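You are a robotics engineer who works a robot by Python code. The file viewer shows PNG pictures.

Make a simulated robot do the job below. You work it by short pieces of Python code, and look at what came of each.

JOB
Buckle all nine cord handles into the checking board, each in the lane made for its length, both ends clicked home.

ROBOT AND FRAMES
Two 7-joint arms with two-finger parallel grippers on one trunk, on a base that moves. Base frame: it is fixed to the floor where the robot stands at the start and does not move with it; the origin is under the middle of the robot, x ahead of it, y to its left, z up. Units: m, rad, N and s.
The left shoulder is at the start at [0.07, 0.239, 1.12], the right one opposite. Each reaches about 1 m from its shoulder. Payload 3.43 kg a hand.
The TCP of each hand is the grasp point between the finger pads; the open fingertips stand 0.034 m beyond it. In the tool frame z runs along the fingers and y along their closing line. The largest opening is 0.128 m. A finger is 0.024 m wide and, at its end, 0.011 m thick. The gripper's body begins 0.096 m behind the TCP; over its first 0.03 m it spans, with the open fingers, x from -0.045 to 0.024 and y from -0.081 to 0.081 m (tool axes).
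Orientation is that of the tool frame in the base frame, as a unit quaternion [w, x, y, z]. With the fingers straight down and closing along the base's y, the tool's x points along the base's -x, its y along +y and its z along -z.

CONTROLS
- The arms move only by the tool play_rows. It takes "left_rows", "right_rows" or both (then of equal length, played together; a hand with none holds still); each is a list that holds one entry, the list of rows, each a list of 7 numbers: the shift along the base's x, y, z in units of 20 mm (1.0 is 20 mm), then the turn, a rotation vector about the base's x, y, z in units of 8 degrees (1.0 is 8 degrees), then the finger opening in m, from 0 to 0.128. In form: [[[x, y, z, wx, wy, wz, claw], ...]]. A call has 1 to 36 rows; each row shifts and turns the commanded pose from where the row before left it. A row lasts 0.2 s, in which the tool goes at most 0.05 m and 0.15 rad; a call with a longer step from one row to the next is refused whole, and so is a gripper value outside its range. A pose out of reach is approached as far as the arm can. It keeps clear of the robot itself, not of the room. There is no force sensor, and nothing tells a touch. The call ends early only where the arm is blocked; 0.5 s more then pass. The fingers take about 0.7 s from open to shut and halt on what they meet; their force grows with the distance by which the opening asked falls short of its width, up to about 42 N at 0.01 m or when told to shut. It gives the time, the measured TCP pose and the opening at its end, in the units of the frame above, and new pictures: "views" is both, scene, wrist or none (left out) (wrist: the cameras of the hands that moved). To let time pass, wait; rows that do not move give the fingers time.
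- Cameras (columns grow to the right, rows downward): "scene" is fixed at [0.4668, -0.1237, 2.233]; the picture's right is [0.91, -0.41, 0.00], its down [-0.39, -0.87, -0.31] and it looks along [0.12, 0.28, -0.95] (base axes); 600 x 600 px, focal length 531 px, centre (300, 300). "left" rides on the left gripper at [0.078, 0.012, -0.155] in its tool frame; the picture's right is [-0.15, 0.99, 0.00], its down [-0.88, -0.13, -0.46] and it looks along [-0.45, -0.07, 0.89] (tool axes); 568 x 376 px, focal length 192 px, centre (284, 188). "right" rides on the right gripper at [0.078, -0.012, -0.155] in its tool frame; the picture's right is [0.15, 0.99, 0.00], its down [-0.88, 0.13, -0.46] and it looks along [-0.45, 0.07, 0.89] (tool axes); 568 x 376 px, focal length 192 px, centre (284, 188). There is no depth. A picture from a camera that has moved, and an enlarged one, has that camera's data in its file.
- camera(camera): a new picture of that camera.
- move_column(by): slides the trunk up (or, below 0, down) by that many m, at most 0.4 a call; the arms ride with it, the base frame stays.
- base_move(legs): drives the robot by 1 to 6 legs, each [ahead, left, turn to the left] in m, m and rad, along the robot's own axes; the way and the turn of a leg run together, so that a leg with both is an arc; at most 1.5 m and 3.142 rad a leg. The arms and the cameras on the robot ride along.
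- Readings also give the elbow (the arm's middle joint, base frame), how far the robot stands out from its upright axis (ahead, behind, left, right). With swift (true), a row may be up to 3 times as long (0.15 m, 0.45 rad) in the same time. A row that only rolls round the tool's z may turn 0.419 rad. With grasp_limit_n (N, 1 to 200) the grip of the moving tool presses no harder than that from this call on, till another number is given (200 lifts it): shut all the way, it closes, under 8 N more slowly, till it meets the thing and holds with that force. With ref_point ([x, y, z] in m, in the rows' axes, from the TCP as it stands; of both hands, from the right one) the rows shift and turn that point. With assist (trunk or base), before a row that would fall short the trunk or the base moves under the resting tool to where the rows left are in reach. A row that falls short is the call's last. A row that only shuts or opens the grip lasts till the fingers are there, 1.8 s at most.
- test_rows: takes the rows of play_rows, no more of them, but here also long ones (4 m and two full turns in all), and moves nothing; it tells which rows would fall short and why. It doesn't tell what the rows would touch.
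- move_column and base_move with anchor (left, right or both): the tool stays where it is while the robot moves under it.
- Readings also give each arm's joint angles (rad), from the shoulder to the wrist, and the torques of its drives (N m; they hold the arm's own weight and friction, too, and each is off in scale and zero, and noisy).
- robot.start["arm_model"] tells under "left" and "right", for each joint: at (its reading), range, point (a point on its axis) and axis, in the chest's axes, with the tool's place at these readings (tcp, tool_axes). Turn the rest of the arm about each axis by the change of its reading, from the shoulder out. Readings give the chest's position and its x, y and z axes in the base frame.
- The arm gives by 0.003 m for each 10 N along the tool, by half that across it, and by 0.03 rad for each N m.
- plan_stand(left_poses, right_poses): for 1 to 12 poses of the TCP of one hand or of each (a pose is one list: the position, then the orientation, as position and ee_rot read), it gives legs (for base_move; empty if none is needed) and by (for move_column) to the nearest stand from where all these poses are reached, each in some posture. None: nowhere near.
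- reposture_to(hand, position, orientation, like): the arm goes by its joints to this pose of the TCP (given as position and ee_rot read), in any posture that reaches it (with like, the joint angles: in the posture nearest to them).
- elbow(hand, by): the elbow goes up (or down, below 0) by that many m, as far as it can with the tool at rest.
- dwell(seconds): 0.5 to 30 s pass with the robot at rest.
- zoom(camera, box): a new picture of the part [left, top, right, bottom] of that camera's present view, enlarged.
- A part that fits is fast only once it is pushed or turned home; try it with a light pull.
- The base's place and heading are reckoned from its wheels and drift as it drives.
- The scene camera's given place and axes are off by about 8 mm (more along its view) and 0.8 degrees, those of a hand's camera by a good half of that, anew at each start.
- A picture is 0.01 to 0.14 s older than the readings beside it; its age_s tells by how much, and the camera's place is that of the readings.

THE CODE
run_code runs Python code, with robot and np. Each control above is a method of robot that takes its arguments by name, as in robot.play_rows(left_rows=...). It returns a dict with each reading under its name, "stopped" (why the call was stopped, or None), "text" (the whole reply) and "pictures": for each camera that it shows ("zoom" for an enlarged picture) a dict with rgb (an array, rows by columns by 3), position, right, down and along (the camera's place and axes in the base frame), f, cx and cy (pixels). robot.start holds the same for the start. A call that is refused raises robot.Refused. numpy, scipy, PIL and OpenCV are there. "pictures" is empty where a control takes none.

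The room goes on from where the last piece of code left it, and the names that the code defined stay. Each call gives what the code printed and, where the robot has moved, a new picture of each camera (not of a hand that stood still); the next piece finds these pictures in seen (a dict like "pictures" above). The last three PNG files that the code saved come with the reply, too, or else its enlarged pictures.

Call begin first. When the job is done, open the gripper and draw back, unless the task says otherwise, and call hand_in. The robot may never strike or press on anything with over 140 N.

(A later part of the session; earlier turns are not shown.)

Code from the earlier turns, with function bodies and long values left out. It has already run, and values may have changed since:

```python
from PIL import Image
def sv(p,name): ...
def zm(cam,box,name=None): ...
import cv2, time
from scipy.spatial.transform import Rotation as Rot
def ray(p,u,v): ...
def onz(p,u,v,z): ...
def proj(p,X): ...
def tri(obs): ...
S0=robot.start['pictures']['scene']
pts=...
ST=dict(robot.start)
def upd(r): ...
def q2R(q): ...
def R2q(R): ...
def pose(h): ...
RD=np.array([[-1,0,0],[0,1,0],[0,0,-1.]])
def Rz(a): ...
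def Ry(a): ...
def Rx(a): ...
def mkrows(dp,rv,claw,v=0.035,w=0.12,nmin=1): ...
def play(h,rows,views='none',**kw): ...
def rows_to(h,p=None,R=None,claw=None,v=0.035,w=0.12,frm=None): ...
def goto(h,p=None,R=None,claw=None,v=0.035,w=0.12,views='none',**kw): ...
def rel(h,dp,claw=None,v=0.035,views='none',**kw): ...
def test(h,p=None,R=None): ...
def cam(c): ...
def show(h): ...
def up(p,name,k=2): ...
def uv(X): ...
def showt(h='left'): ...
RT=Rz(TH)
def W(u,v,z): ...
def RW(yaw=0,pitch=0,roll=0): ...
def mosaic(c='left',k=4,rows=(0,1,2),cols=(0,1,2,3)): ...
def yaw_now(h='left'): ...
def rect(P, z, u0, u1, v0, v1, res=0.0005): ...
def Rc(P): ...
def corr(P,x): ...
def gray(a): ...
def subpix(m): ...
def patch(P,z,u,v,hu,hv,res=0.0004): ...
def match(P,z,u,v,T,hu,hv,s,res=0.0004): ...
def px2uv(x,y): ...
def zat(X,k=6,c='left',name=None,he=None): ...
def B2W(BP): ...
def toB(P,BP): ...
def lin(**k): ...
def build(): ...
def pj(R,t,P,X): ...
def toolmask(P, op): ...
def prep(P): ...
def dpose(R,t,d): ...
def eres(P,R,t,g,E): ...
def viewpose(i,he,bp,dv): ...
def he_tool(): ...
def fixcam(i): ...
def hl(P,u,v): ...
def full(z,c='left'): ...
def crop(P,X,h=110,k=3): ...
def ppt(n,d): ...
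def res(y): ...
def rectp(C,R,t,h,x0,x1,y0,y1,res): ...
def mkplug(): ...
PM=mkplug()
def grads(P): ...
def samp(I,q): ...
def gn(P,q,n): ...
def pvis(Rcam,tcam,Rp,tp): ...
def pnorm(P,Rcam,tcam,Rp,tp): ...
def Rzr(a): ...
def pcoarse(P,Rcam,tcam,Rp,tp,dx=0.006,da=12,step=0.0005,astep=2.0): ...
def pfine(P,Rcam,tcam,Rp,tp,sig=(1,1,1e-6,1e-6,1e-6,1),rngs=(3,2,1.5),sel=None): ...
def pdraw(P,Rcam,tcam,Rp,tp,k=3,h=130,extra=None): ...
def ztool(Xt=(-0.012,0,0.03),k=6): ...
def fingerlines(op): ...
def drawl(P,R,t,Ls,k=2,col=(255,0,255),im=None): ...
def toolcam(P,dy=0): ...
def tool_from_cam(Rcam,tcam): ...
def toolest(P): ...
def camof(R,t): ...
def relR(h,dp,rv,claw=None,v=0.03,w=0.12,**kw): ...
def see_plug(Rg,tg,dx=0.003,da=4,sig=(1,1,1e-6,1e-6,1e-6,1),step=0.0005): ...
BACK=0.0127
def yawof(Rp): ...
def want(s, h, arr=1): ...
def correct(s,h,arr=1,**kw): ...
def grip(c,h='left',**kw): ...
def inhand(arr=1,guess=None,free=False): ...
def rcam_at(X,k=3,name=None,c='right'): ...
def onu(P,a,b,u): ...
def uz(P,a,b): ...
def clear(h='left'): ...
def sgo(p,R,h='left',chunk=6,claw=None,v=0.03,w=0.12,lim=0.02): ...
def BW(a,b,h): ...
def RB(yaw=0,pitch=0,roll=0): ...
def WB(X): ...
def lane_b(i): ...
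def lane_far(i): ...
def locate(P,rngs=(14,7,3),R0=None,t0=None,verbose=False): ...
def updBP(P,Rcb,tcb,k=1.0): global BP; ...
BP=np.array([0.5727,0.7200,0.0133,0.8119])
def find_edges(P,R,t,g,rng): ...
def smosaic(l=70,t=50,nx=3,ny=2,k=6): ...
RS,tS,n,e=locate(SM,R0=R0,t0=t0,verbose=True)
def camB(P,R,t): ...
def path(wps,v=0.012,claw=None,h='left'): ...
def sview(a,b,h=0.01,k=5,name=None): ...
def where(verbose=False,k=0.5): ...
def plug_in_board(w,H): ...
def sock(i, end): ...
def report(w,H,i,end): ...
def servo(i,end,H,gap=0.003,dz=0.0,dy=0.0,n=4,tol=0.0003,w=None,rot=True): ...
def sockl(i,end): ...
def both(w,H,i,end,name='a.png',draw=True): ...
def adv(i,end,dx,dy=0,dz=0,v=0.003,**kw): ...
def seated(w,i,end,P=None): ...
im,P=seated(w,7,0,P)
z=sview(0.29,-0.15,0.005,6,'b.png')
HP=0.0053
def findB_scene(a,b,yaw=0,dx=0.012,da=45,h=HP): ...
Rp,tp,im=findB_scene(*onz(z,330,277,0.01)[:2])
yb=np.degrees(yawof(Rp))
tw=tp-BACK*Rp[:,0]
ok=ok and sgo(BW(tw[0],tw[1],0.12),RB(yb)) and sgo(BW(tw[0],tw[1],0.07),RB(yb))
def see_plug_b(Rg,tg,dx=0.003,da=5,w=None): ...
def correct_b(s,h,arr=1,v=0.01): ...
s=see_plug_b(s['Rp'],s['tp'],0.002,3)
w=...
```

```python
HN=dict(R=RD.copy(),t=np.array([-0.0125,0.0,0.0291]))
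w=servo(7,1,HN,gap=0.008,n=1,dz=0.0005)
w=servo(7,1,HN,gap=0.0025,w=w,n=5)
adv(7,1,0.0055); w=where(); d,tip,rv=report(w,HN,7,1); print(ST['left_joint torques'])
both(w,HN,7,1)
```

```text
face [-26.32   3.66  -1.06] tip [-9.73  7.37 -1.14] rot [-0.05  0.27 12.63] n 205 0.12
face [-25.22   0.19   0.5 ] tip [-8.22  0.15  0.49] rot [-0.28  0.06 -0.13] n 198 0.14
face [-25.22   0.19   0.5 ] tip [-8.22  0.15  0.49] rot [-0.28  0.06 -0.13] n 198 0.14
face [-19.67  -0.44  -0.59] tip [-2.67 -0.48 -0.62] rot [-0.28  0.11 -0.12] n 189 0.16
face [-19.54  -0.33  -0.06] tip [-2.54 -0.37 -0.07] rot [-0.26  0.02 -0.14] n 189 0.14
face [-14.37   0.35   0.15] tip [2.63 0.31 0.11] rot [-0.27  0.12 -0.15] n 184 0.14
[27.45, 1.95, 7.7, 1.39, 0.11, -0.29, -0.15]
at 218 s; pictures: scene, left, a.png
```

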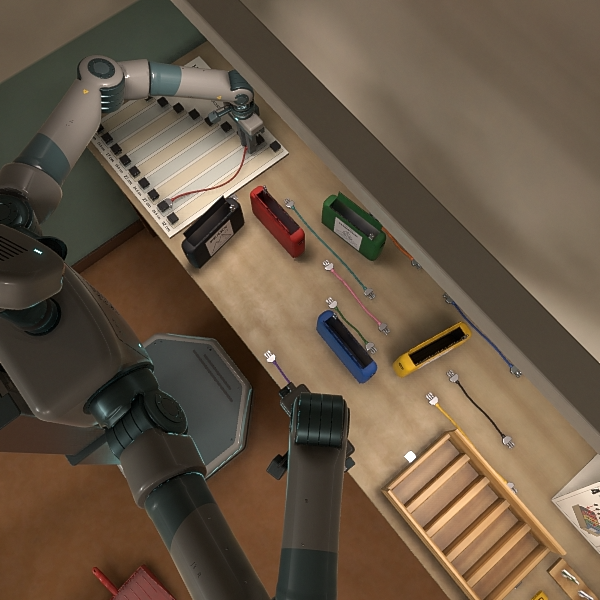

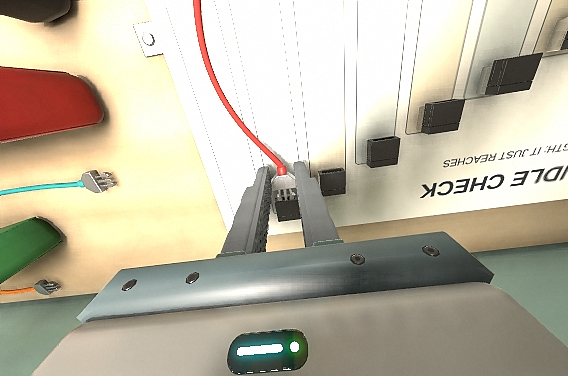

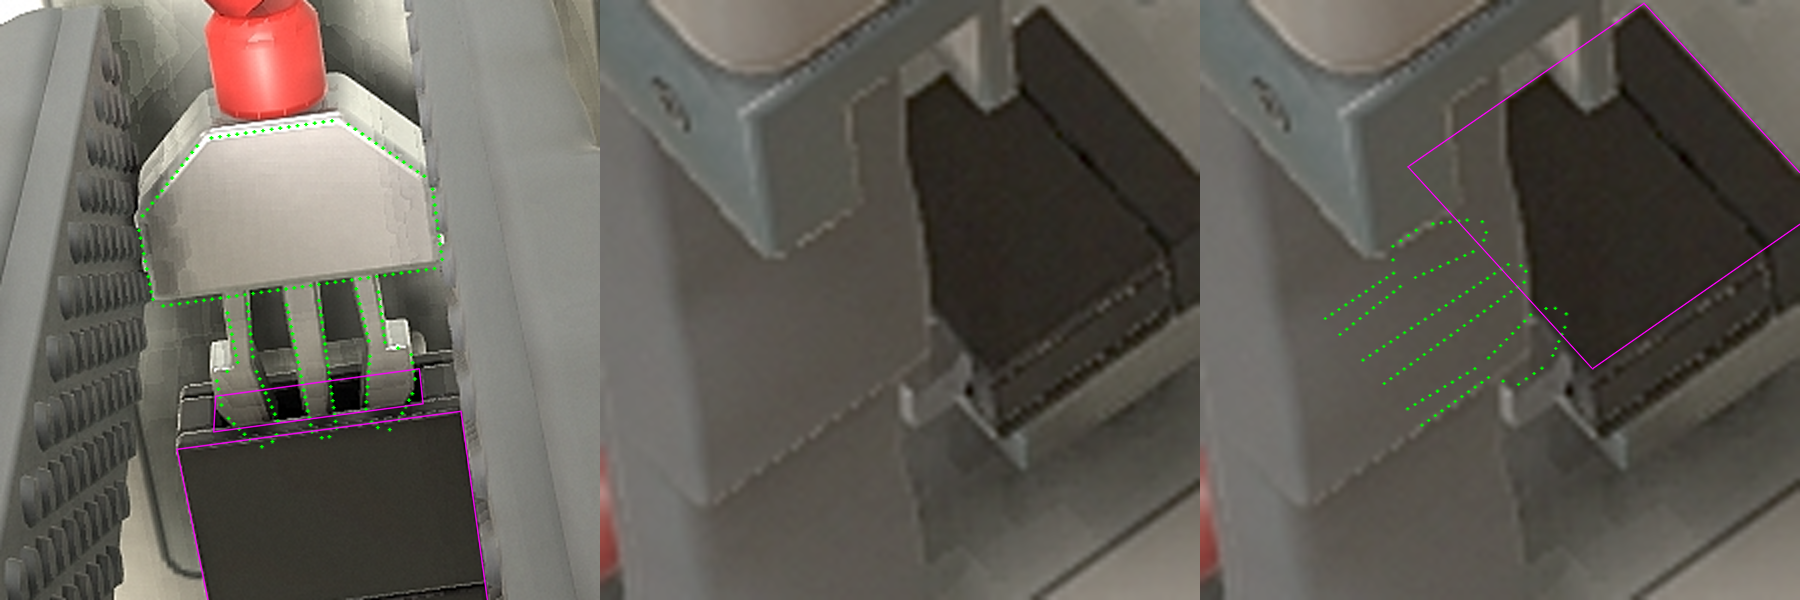

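```python
HN['t']=np.array([-0.0121,-0.0001,0.0291])
d,tip,rv=report(w,HN,7,1); cmd=d[0]
for dx in(0.004,0.004,0.003,0.002,0.002,0.002):
    adv(7,1,dx); cmd+=dx; w=where(); print('cmd',round(cmd*1000,1),ST['left_joint torques'][4:6],end=' '); d,tip,rv=report(w,HN,7,1)
    if d[0]>-0.0058: break
for dx in(-0.004,-0.003,-0.003,-0.003,-0.003):
    adv(7,1,dx); cmd+=dx; w=where(); print('cmd',round(cmd*1000,1),ST['left_joint torques'][4:6],end=' '); d,tip,rv=report(w,HN,7,1)
    if d[0]<-0.009 or d[0]-cmd>0.007: break
```

```text
face [-14.78   0.25   0.15] tip [2.22 0.21 0.12] rot [-0.27  0.12 -0.15] n 184 0.14
cmd -10.8 [-0.42, -1.13] face [-12.85   0.08   0.23] tip [4.15 0.05 0.11] rot [-0.29  0.41 -0.12] n 185 0.14
cmd -6.8 [-0.4, -1.13] face [-8.38 -0.07  0.15] tip [ 8.62 -0.1   0.04] rot [-0.3   0.36 -0.08] n 181 0.15
cmd -3.8 [-0.68, -1.87] face [-7.22 -0.14  0.21] tip [ 9.78 -0.18  0.06] rot [-0.25  0.52 -0.12] n 174 0.15
cmd -1.8 [-1.1, -2.5] face [-6.43 -0.14  0.27] tip [10.57 -0.18  0.06] rot [-0.26  0.69 -0.12] n 179 0.16
cmd 0.2 [-1.5, -3.11] face [-5.67 -0.11  0.31] tip [11.33 -0.15  0.05] rot [-0.26  0.9  -0.13] n 179 0.16
cmd -3.8 [-0.54, -1.7] face [-5.47 -0.11  0.2 ] tip [11.53 -0.14  0.07] rot [-0.25  0.45 -0.1 ] n 180 0.15
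cmd -6.8 [0.33, 0.14] face [-5.49 -0.14  0.06] tip [11.51 -0.14  0.1 ] rot [-0.11 -0.14 -0.03] n 178 0.16
cmd -9.8 [0.94, 0.94] face [-6.62 -0.18 -0.02] tip [10.38 -0.2   0.07] rot [-0.1  -0.3  -0.09] n 178 0.16
cmd -12.8 [0.71, 0.71] face [-10.3   -0.14   0.11] tip [ 6.7  -0.18  0.18] rot [-0.12 -0.24 -0.12] n 180 0.15
at 224 s; pictures: scene, left, 971_zoom.png, 972_zoom.png, 973_zoom.png
```

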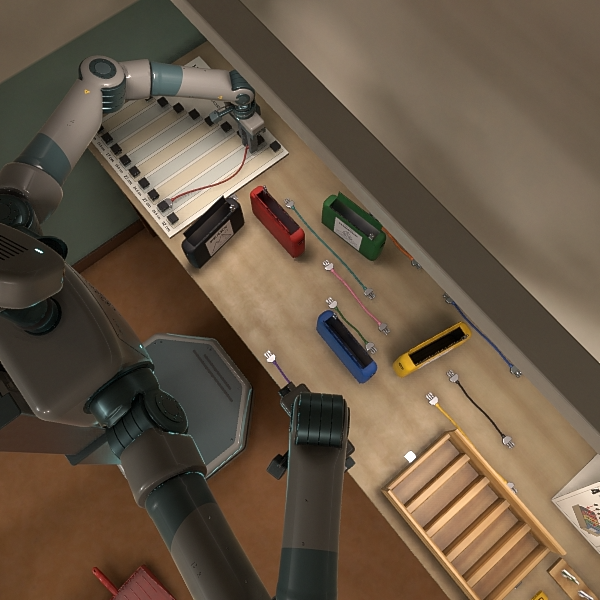

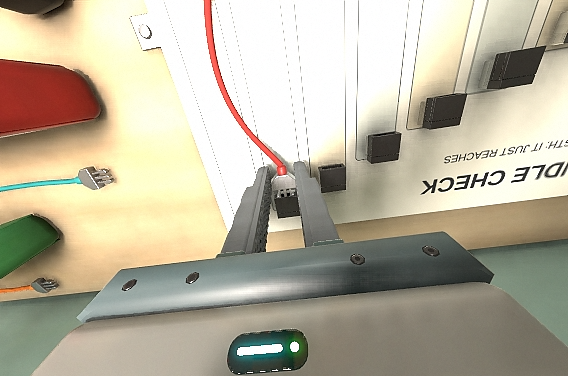

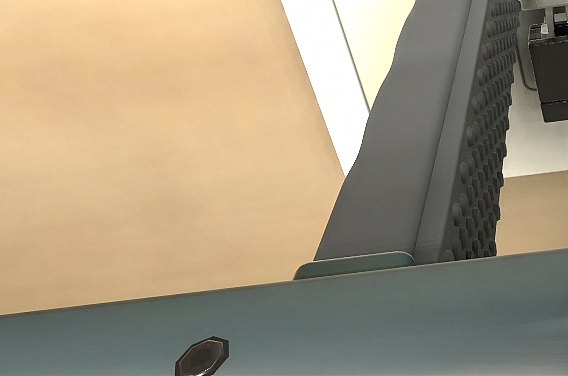

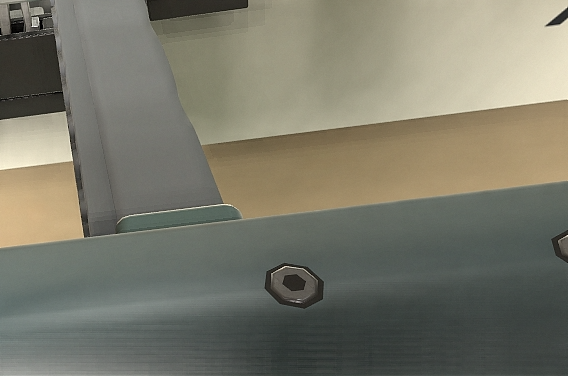

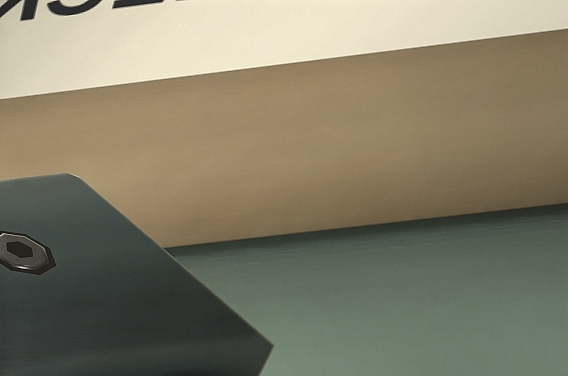

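```python
def push_home(i,end,H,cmd,maxlag=0.015):
    last=None
    while True:
        dx=0.004 if cmd<0.002 else 0.003
        adv(i,end,dx); cmd+=dx
        if cmd<-0.003: continue
        w=where(); print('cmd',round(cmd*1000,1),ST['left_joint torques'][4:6],end=' '); d,tip,rv=report(w,H,i,end)
        if last is not None and d[0]>-0.0022 and abs(d[0]-last)<0.0004: return cmd,d[0],True
        if cmd-d[0]>maxlag: return cmd,d[0],False
        last=d[0]
def pull_test(i,end,H,cmd,x0,lag=0.0062):
    dx=x0-lag-cmd; adv(i,end,dx,v=0.004); w=where(); print('pull',ST['left_joint torques'][4:6],end=' '); d,tip,rv=report(w,H,i,end)
    ok=abs(d[0]-x0)<0.0006; adv(i,end,lag,v=0.004); print('HOLDS' if ok else 'SLID'); return ok,w
cmd,x0,ok=push_home(7,1,HN,cmd); print(cmd,x0,ok)
if ok:
    ok,w=pull_test(7,1,HN,cmd,x0); both(where(),HN,7,1)
```

```text
cmd -0.8 [-1.01, -2.71] face [-6.22 -0.2   0.25] tip [10.78 -0.21  0.04] rot [-0.07  0.72 -0.03] n 182 0.16
cmd 3.2 [-1.16, -2.86] face [-1.64 -0.18  0.23] tip [15.36 -0.18 -0.01] rot [-0.09  0.81 -0.02] n 161 0.19
cmd 6.2 [-1.52, -3.64] face [-1.3  -0.19  0.25] tip [15.7  -0.19 -0.04] rot [-0.09  0.96 -0.02] n 157 0.16
0.0062249961783247655 -0.0012988642358298663 True
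pull [1.51, 2.02] face [-1.33 -0.2   0.02] tip [15.67 -0.19  0.18] rot [-0.03 -0.55  0.03] n 170 0.17
HOLDS
at 230 s; pictures: scene, left, a.png
```

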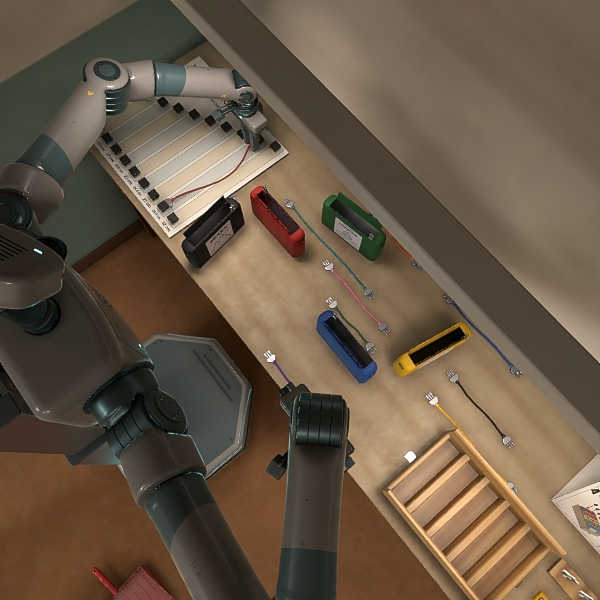

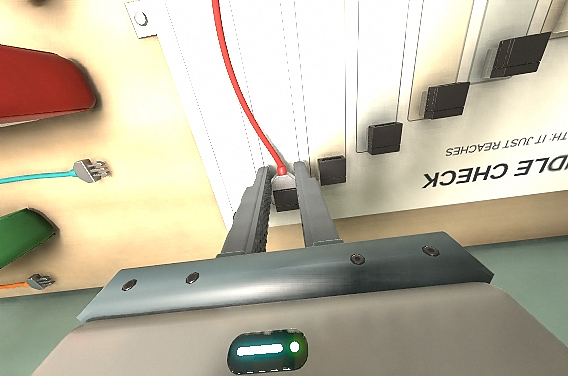

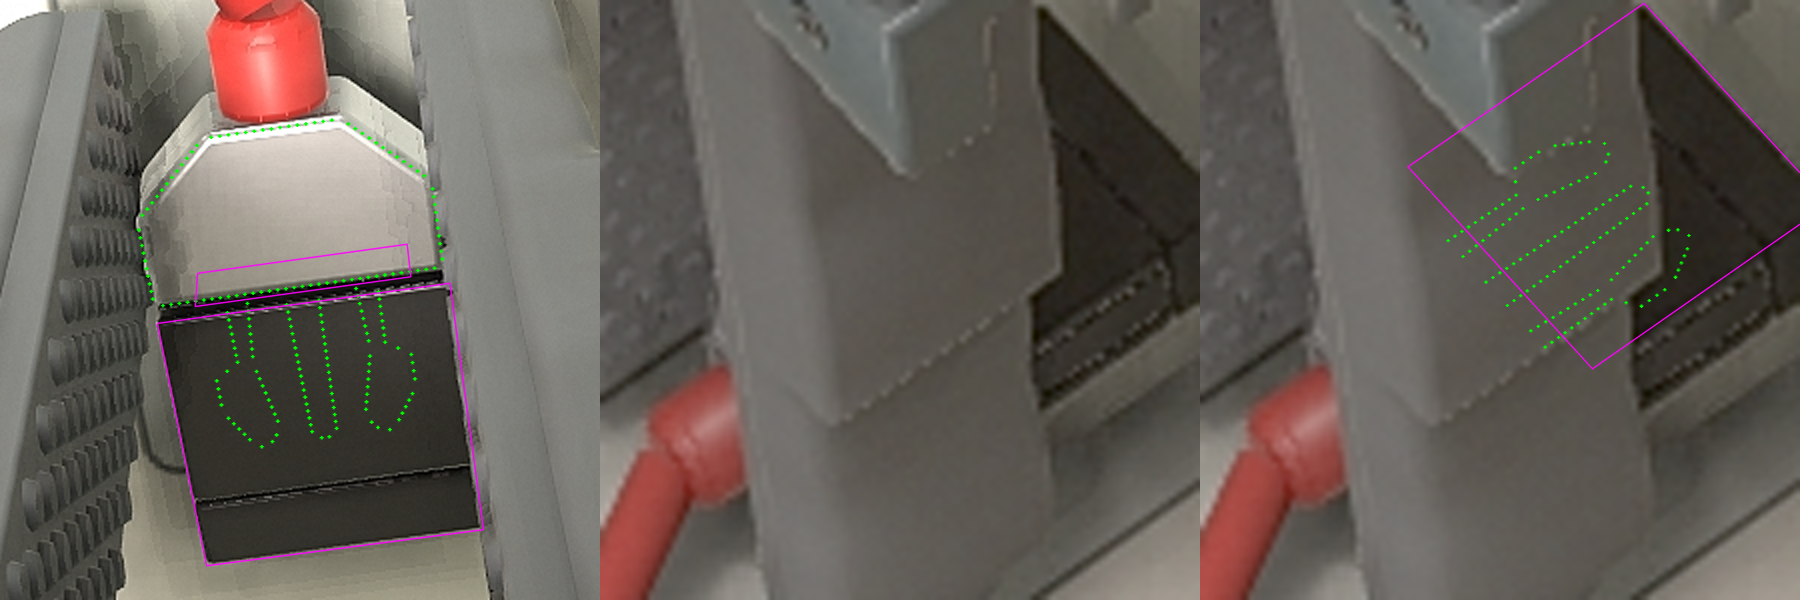

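```python
grip(0.036); rel('left',[0,0,0.07],v=0.015)
ok=sgo(BW(0.15,0.0,0.20),RB(45)); showt()
SM2=smosaic(l=240,t=170,nx=3,ny=4)
SB=camB(SM2,RS,tS)
def rectB(P,h,a0,a1,b0,b1,res):
    A_,B_=np.meshgrid(np.arange(a1,a0,-res)-res/2,np.arange(b1,b0,-res)-res/2,indexing='ij')
    q=proj(P,np.stack([A_.ravel(),B_.ravel(),np.full(A_.size,h)],1))-0.5
    return cv2.remap(P['rgb'],q[:,0].reshape(A_.shape).astype(np.float32),q[:,1].reshape(A_.shape).astype(np.float32),cv2.INTER_LINEAR)
im=rectB(SB,-0.004,-0.10,0.52,-1.40,-0.30,0.0006); Image.fromarray(np.clip(255*(im/255.)**0.7,0,255).astype(np.uint8)).save('big.jpg',quality=90)
S0B=camB(S0,RS,tS)
PP={k:onz(S0B,*pts[k],-0.002) for k in pts if k[-1] in '12'}
for k in('grn','or','blk','pink','blue','yel','pur','red','teal'): print(k,PP[k+'1'][:2],PP[k+'2'][:2],np.linalg.norm(PP[k+'1']-PP[k+'2']).round(3))
z=sview(0.16,-0.15,0.01,3.5,'b.png')
```

```text
left uvz [0.7235 0.7231 1.0113] rv [ 0.09 -0.25 45.26] open 0.0358 q [ 1.48   1.274 -1.634  1.733 -1.627  1.424 -1.888] elb [0.4078 0.8428 1.2977]
grn [ 0.1832 -0.6907] [ 0.1843 -0.8513] 0.161
or [ 0.4521 -0.5576] [ 0.4514 -0.7501] 0.192
blk [ 0.3036 -1.0558] [ 0.2979 -1.2678] 0.212
pink [ 0.2505 -0.5979] [ 0.2481 -0.8339] 0.236
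blue [ 0.4472 -0.8874] [ 0.4476 -1.1488] 0.261
yel [ 0.2191 -1.0663] [ 0.2237 -1.354 ] 0.288
pur [-0.0468 -0.7039] [-0.0456 -1.013 ] 0.309
red [ 0.0285 -0.5939] [ 0.0319 -0.9269] 0.333
teal [ 0.288  -0.3726] [ 0.2857 -0.7324] 0.36
at 236 s; pictures: scene, left, b.png
```

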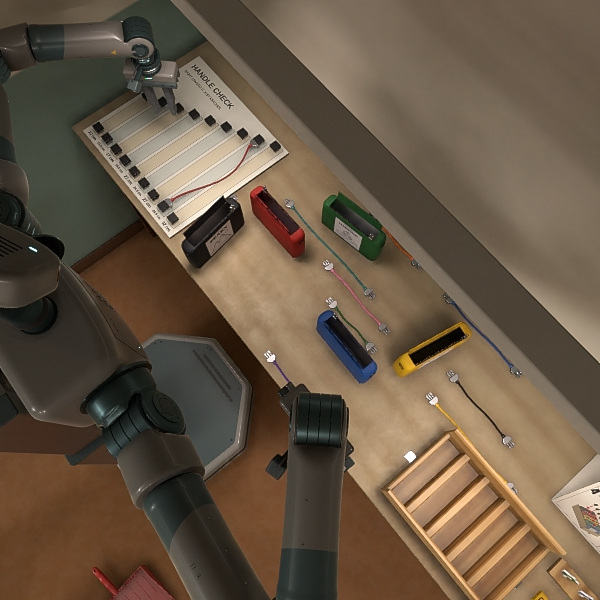

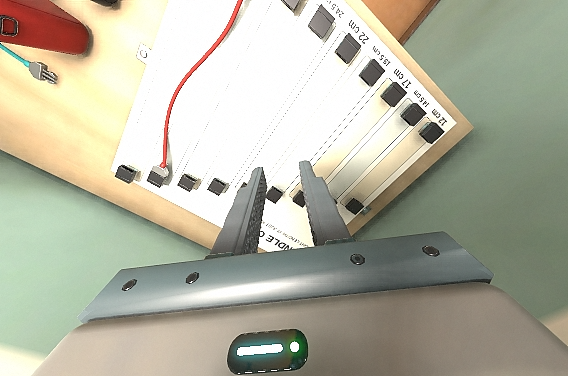

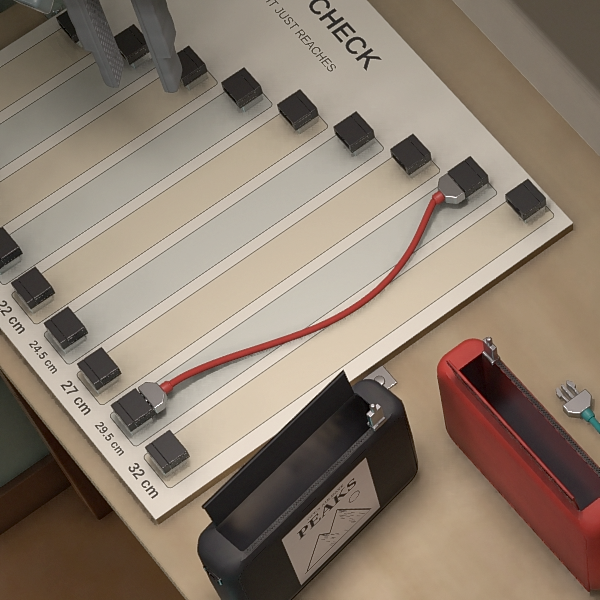

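View /workdir/runs/start0/big.jpg

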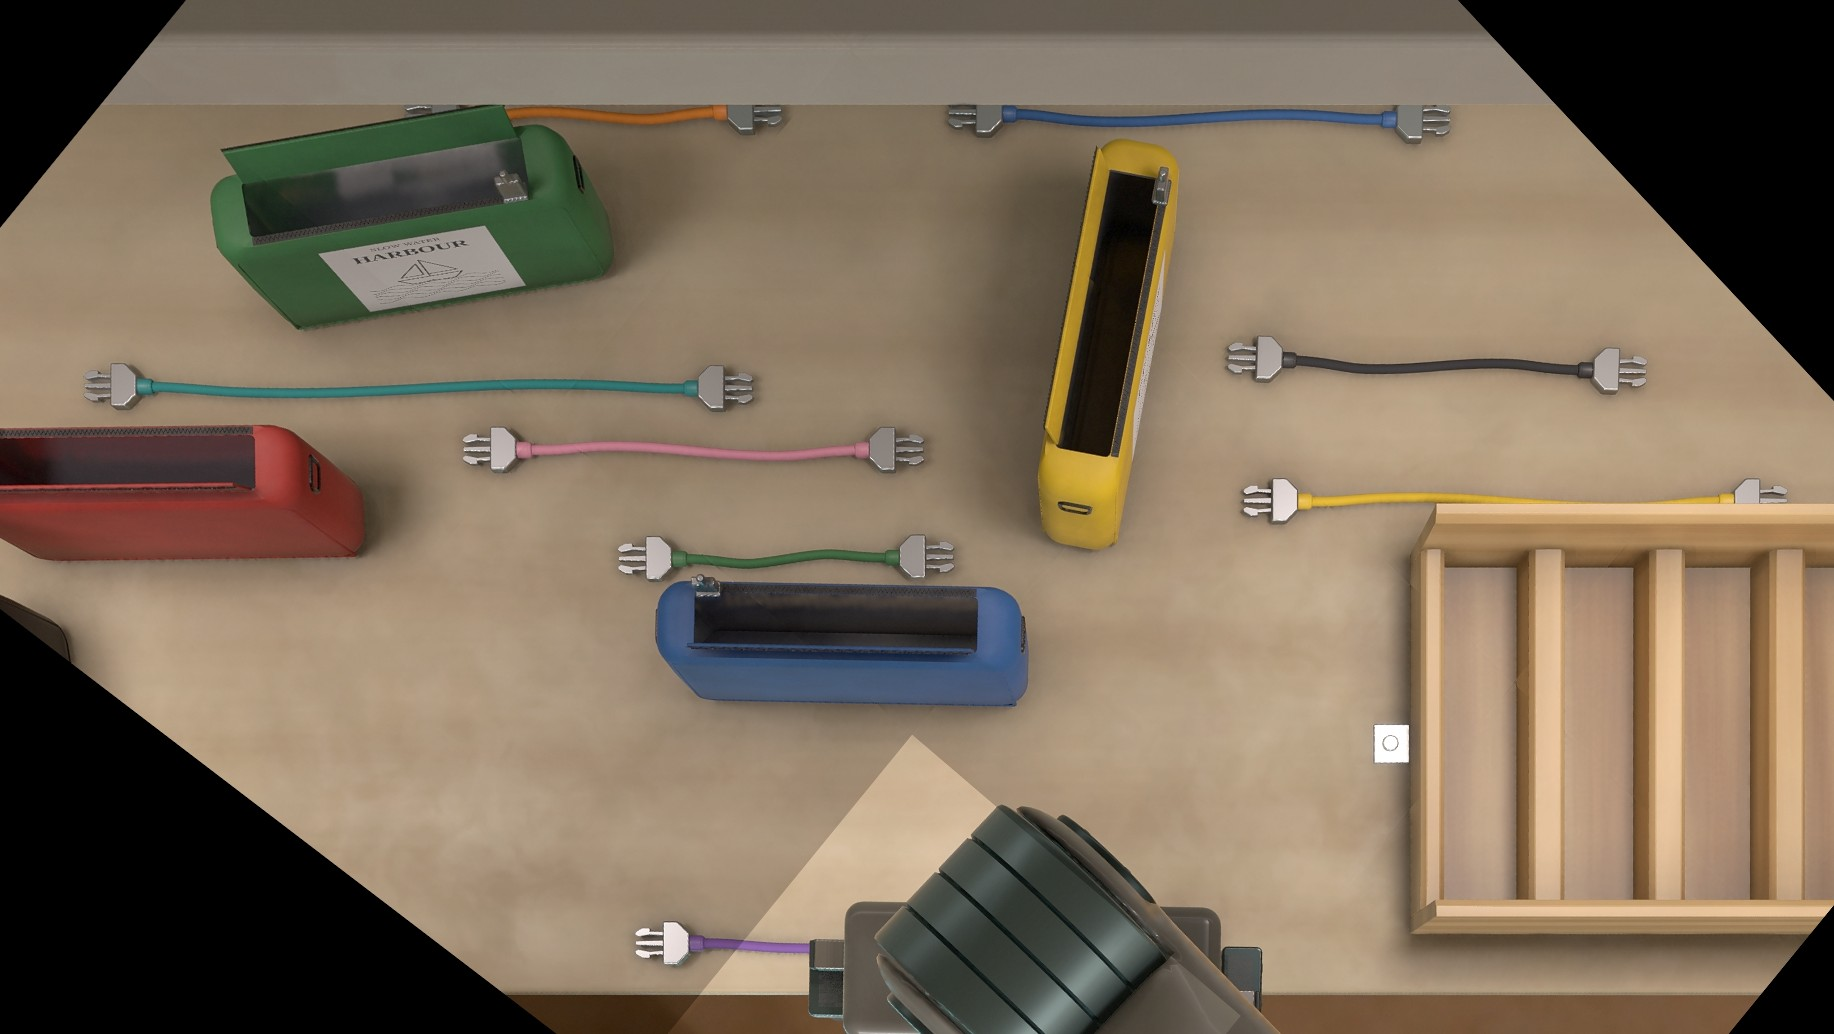

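```python
def base_uv():
    x_,y_,h_=ST['robot x, y, heading']; return uv([x_,y_,0])[:2],h_
def base_to(u,v,head=15.0):
    x_,y_,h_=ST['robot x, y, heading']; d=Rzr(-h_)@(W(u,v,0)-[x_,y_,0]); dh=np.radians(head)-h_
    r=upd(robot.base_move(legs=[[float(d[0]),float(d[1]),float(dh) if abs(dh)>0.01 else 0.0]])); print('base',base_uv(),r['stopped']); return r
def column_to(z):
    r=upd(robot.move_column(by=float(z-ST['chest position'][2]))); return r
PLUGS={'teal':(0.288,-0.735,-90),'pink':(0.250,-0.838,-90),'green':(0.186,-0.687,90),'purple':(-0.045,-0.697,90),'yellow':(0.220,-1.062,90),'black':(0.305,-1.053,90)}
def plugW(a,b,yaw): return RT@Rzr(BP[2])@Rz(yaw),BW(a,b,-0.0067)
print(ST['chest position'],base_uv())
ok=sgo(W(0.70,0.50,1.10),RW(135)); showt()
base_to(0.18,-0.02)
Rg,tg=plugW(*PLUGS['teal']); tw=tg-BACK*Rg[:,0]
ok=sgo(W(0.78,0.15,1.10),RW(200)); showt()
print(test('left',tw+[0,0,0.25],Rg@RD))
ok=ok and sgo(tw+[0,0,0.25],Rg@RD,claw=0.04); showt(); print(test('left',tw+[0,0,0.028],Rg@RD))
```

```text
[0.1271, 0.2437, 1.3147] (array([0.1835, 0.2035]), 0.266)
left uvz [0.7013 0.5005 1.0998] rv [ -0.15   0.02 135.45] open 0.0358 q [ 1.627  0.993 -1.567  2.084 -1.522  1.599  0.309] elb [0.5131 0.7837 1.3251]
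base (array([ 0.1757, -0.0288]), 0.262) None
left uvz [0.7793 0.1508 1.1001] rv [   0.04    0.32 -159.72] open 0.0358 q [ 1.635  0.649 -1.585  1.801 -1.52   1.585  1.506] elb [0.6099 0.4448 1.3304]
every row is in reach
left uvz [0.8714 0.0017 1.0546] rv [  0.41   0.2  -89.47] open 0.0396 q [ 1.564  0.234 -1.604  1.29  -1.574  1.534  2.634] elb [0.6728 0.2795 1.3052]
every row is in reach
at 251 s; pictures: scene, right, left
```

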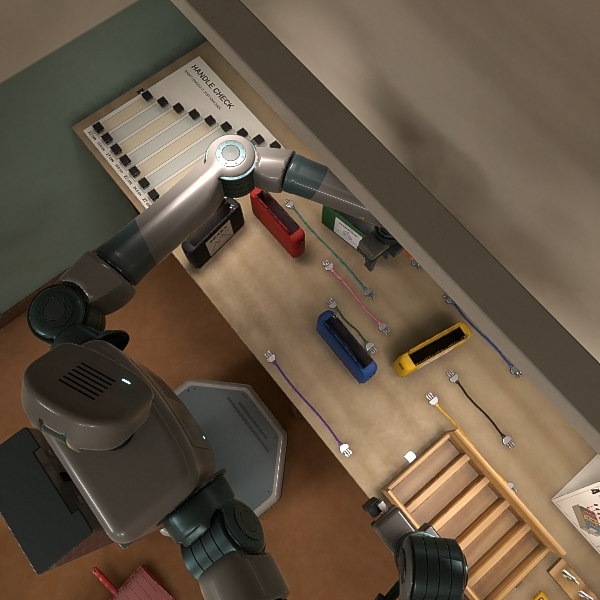

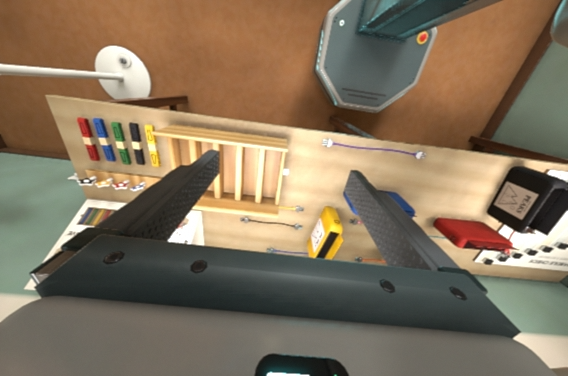

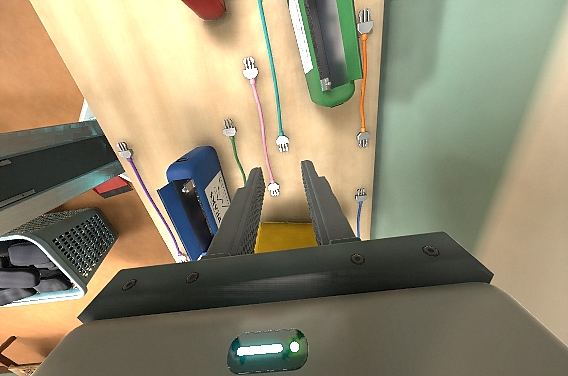

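```python
def see_t(Rg,tg,dx,da,step=0.0005):
    s=see_plug(Rg,tg,dx=dx,da=da,step=step); print('plug',uv(s['tp']),np.degrees(yawof(RT.T@s['Rp'])).round(1),'sc',round(float(s['sc']),1),'in tool',(s['pt']*1000).round(1),'z',s['t'][2].round(4)); return s
def approach_table(Rg,tg,arr=1,z0=0.92,claw=0.036,dx=0.014):
    s=dict(Rp=Rg,tp=tg); Rw,tw=want(s,0,arr); tw[2]=z0
    if not sgo(tw,Rw,claw=claw,v=0.02): return None
    s=see_t(Rg,tg,dx,6,0.0008); s['im']=pdraw(s['P'],s['Rcam'],s['tcam'],s['Rp'],s['tp'],2,150); return s
def grasp_table(s,arr=1):
    for h in(0.04,0.014,0.003):
        correct(s,h,arr,v=0.012); s=see_t(s['Rp'],s['tp'],0.003,3)
        if s['sc']<4.5: print('lost plug'); return None
    tq=ST['left_joint torques'][0]
    correct(s,-0.0016,arr,v=0.003); s=see_t(s['Rp'],s['tp'],0.002,2); print('torque change',round(ST['left_joint torques'][0]-tq,2))
    sg=1 if arr==1 else -1
    if not(abs(sg*s['pt'][0]+BACK)<0.0012 and abs(s['pt'][1])<0.002 and s['pt'][2]<0.0298): print('not closing'); return None
    grip(0.0); print('opening',ST['left_opening']); H1=inhand(arr); rel('left',[0,0,0.02],v=0.008); H2=inhand(arr)
    Image.fromarray(np.hstack([H1['im'],H2['im']])).save('a.png'); return H2
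s=approach_table(Rg,tg); Image.fromarray(s['im']).save('a.png')
```

```text
plug [ 0.8705 -0.0166  0.8052] -89.5 sc 8.1 in tool [-18.4  -1.6 114.9] z 0.92
at 253 s; pictures: scene, left, a.png
```

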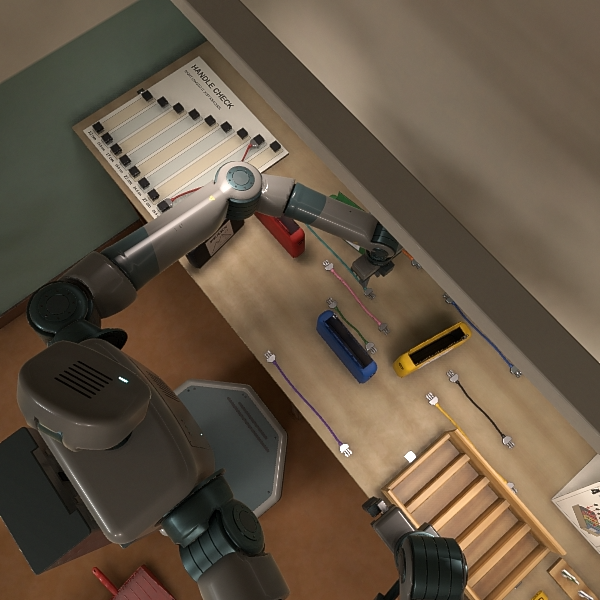

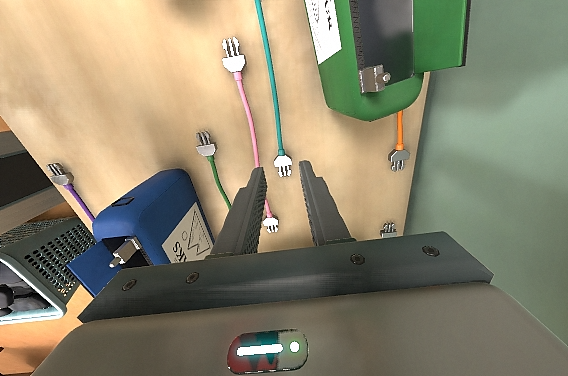

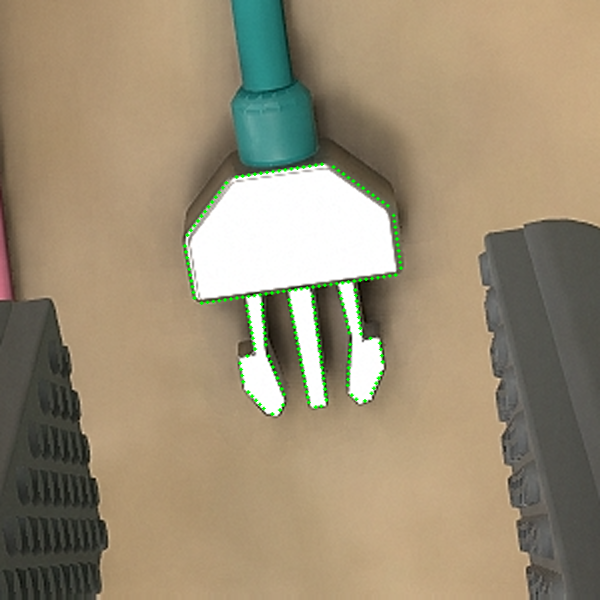

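```python
H=grasp_table(s); showt()
```

```text
plug [ 0.8703 -0.0153  0.8052] -89.3 sc 8.0 in tool [-13.1  -0.3  68.3] z 0.8735
plug [ 0.8699 -0.0141  0.8052] -90.6 sc 7.2 in tool [-12.1   0.8  42.6] z 0.8478
plug [ 0.8701 -0.0149  0.8052] -89.6 sc 7.9 in tool [-13.1  -1.2  32.5] z 0.8377
plug [ 0.8703 -0.0161  0.8052] -89.9 sc 7.5 in tool [-13.   -0.8  29.1] z 0.8343
torque change -3.5
opening 0.0248
inhand [-12.86  -0.05  28.6 ] yaw 0.0 sc 7.7 140 0.56 | free z 27.98 0.56 | free pitch -1.63 0.56
inhand [-12.86  -0.01  28.6 ] yaw -0.28 sc 7.1 139 0.53 | free z 28.15 0.57 | free pitch -0.46 0.47
left uvz [ 0.8688 -0.0013  0.8517] rv [  0.     0.   -89.73] open 0.0248 q [ 1.278  0.154 -1.698  1.075 -1.754  1.281  2.541] elb [0.6537 0.2455 1.1939]
at 259 s; pictures: scene, left, a.png
```

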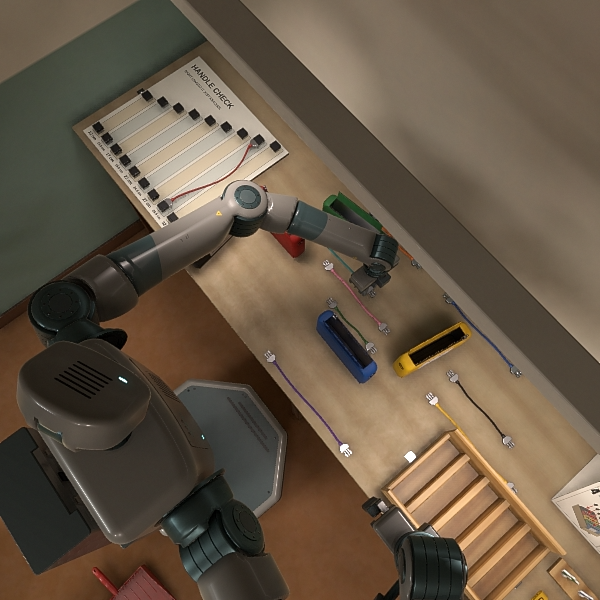

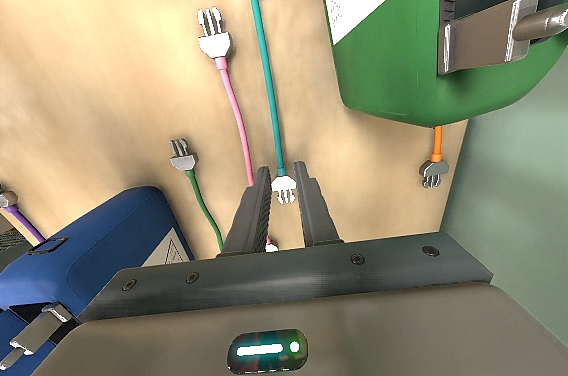

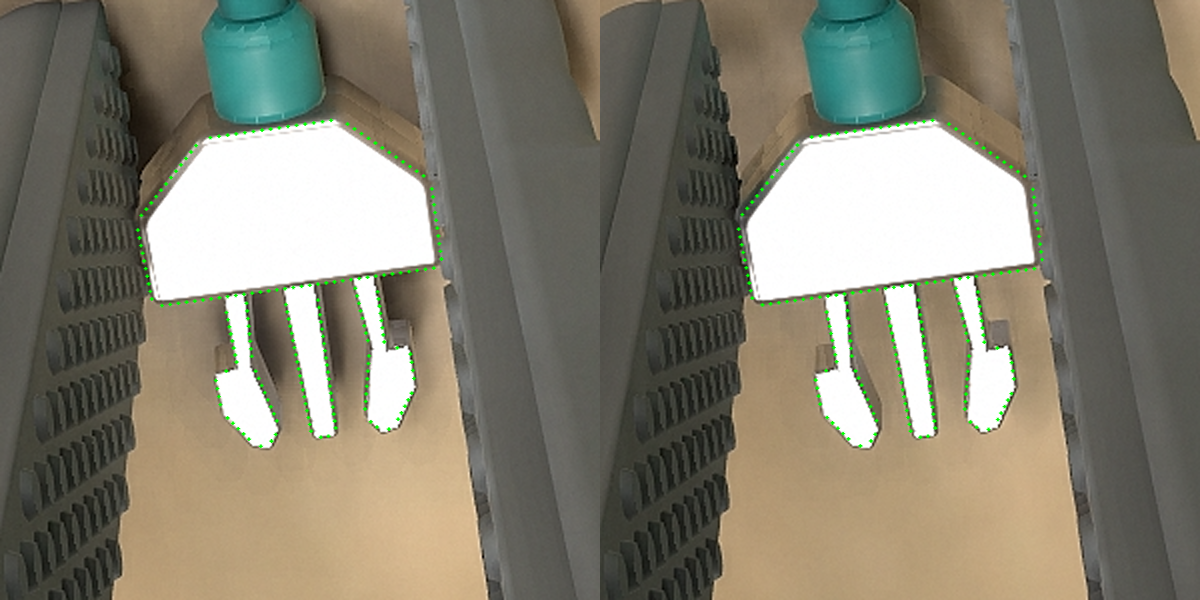

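```python
R_=pose('left')[1]
path([(W(0.866,0.01,0.94),R_),(W(0.86,0.09,1.05),R_),(W(0.855,0.22,1.15),R_)],v=0.018); showt(); print(clear())
column_to(1.38); path([(W(0.853,0.30,1.245),R_)],v=0.012); showt(); print(clear())
upd(robot.dwell(seconds=1.0)); z=sview(0.28,-0.38,0.1,4,'a.png')
```

```text
left uvz [0.8554 0.2185 1.1519] rv [ -0.14  -0.11 -89.72] open 0.0248 q [ 1.682  0.658 -1.553  1.499 -1.489  1.658  2.419] elb [0.6055 0.4488 1.3549]
(0.18626659253823175, 0.5012190637637435)
left uvz [0.8515 0.3    1.2466] rv [  0.     0.   -89.73] open 0.0248 q [ 1.721  0.78  -1.539  1.468 -1.478  1.714  2.271] elb [0.5729 0.4872 1.4318]
(0.09606266454196805, 0.4627818840820029)
at 270 s; pictures: scene, right, left, a.png
```

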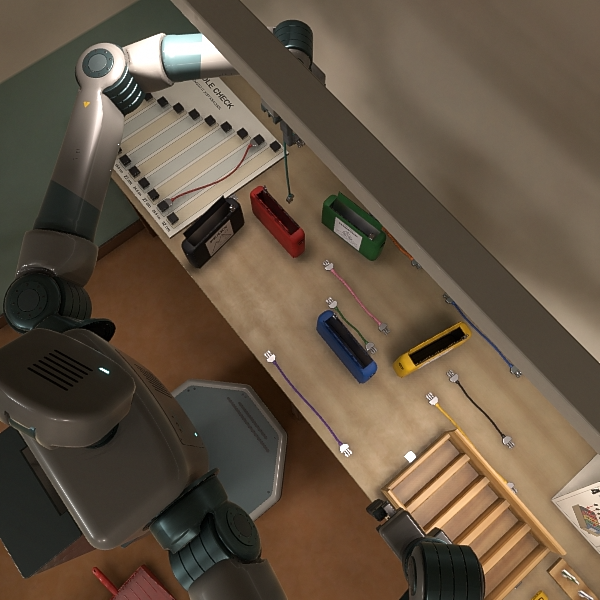

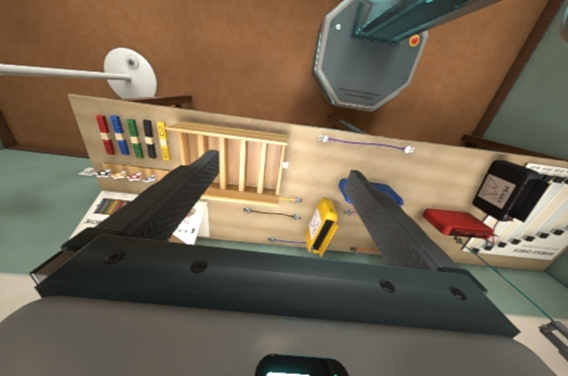

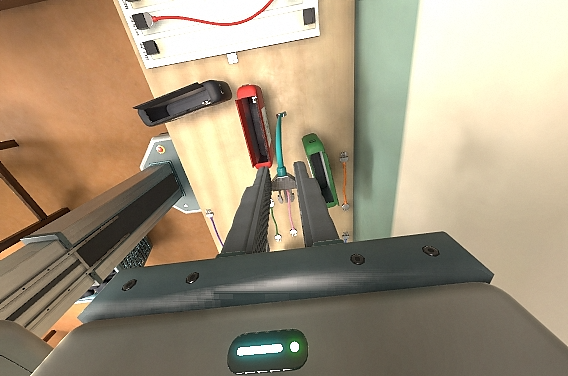

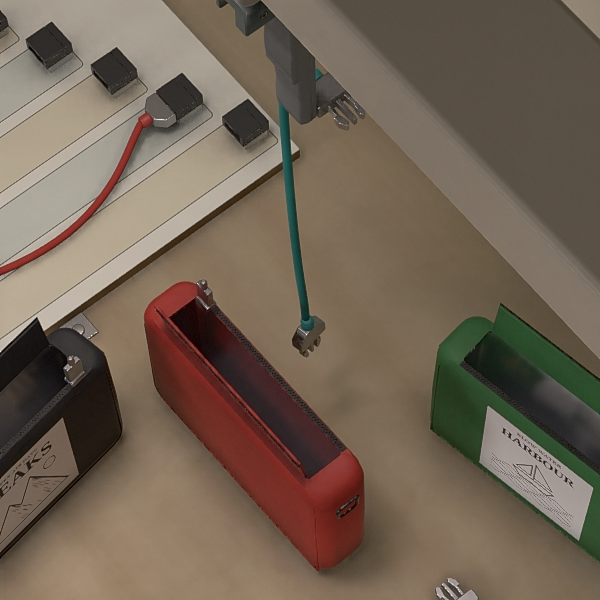

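```python
path([(W(0.86,0.30,1.245),R_)],v=0.005)
base_to(0.18,0.20); showt()
ok=sgo(BW(0.295,-0.20,0.43),RB(225),v=0.012,w=0.08) and sgo(BW(0.295,-0.20,0.42),RB(180),v=0.012,w=0.08); showt()
upd(robot.dwell(seconds=1.5))
def reloc(dmax=0.72):
    M=mosaic(); M['dmax']=dmax; Rcb,tcb,n,e=locate(M,rngs=(18,10,5,2.5),verbose=True)
    if n>120 and e<0.25: updBP(M,Rcb,tcb,1.0)
    print('BP',BP); Rtb,ttb=tool_from_cam(Rcb,tcb); return dict(M=M,Rc=Rcb,tc=tcb,R=Rtb,t=ttb,n=n,e=e)
def hangview(w,hang):
    X=w['t']+w['R']@[0.037,0,hang-0.03]; P=camB(ztool([0.037,0,hang-0.03]),w['Rc'],w['tc']); z=sview(*X,k=6)
    Image.fromarray(np.hstack([np.vstack([P['rgb'],np.zeros((224,568,3),np.uint8)]),np.clip(255*(z['rgb']/255.)**0.7,0,255).astype(np.uint8)])).save('a.png')
    print('expected',X); return P,z
w=reloc(); P,z=hangview(w,0.378); print(w['t'])
```

```text
base (array([0.1802, 0.2044]), 0.26) None
left uvz [0.8652 0.534  1.245 ] rv [ -0.09   0.27 -89.72] open 0.0248 q [ 1.719  0.761 -1.543  1.429 -1.484  1.716  2.253] elb [0.5833 0.7158 1.4317]
left uvz [0.8715 0.5242 1.2321] rv [  -0.     -0.   -179.13] open 0.0248 q [ 1.669  0.738 -1.492  1.41  -1.524  1.723  0.693] elb [0.5845 0.7092 1.4217]
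locate n 442 med 0.07 out 0.04 d [-2.9 -1.2 -1.4] [-0.02  0.14 -0.17]
BP [0.5738 0.7202 0.0075 0.8119]
expected [ 0.3334 -0.1977  0.0735]
[ 0.2964 -0.198   0.4215]
at 284 s; pictures: scene, right, left, a.png
```

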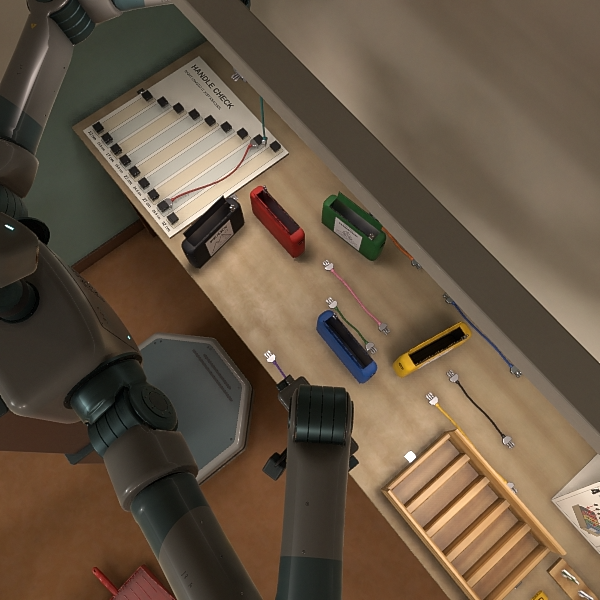

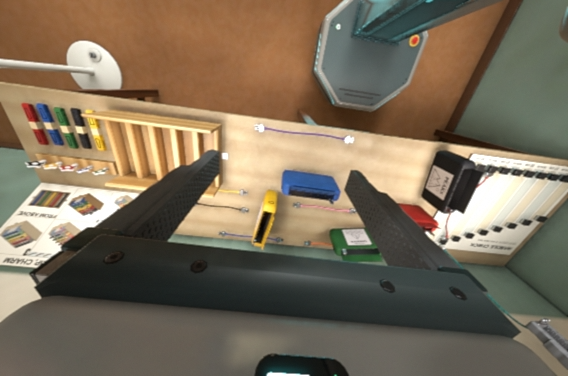

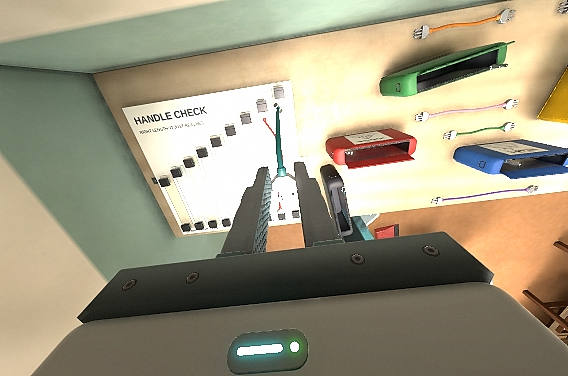

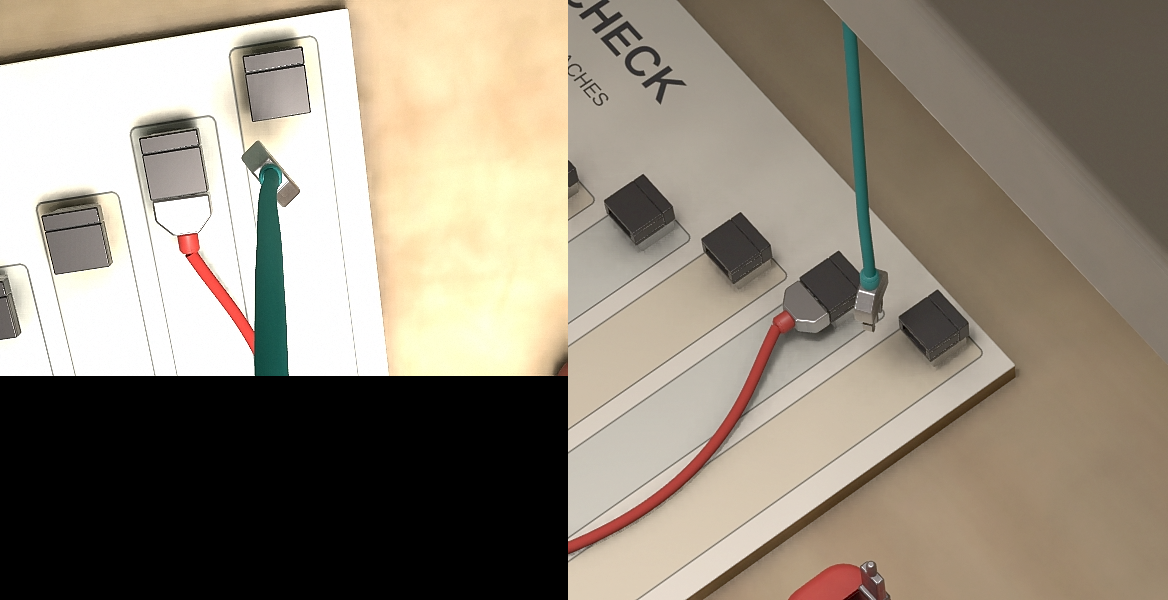

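```python
X,e=tri([(P,270,173),(z,302,281)]); print(X,e,'hang',w['t'][2]-X[2]+0.038)
def lay1(i,hang,tipa,tipb=None,aend=50,bias=0.0):
    b=lane_b(i) if tipb is None else tipb
    path([(BW(tipa-0.037,b,hang+0.012),RB(180))],v=0.008); upd(robot.dwell(seconds=0.8))
    Rr=np.hypot(hang,0.037); wps=[(BW(tipa-0.037,b,hang),RB(180))]
    for an in np.radians(np.linspace(12,aend,6)):
        a=max(tipa-Rr*np.sin(an),0.04); wps.append((BW(a,b+bias*np.sin(an),np.sqrt(Rr**2-(tipa-a)**2)),RB(180)))
    path(wps,v=0.01)
lay1(8,0.378,0.338,-0.203); showt(); z=sview(0.28,-0.2,0.02,5,'a.png')
```

```text
[ 0.3396 -0.1928  0.0777] [0.0006, 0.0006] hang 0.3817635436237861
left uvz [0.6228 0.5181 1.0559] rv [   0.33   -0.22 -179.6 ] open 0.0248 q [ 1.384  1.121 -1.623  2.288 -1.782  1.452  1.19 ] elb [0.4647 0.8155 1.3373]
at 295 s; pictures: scene, left, a.png
```

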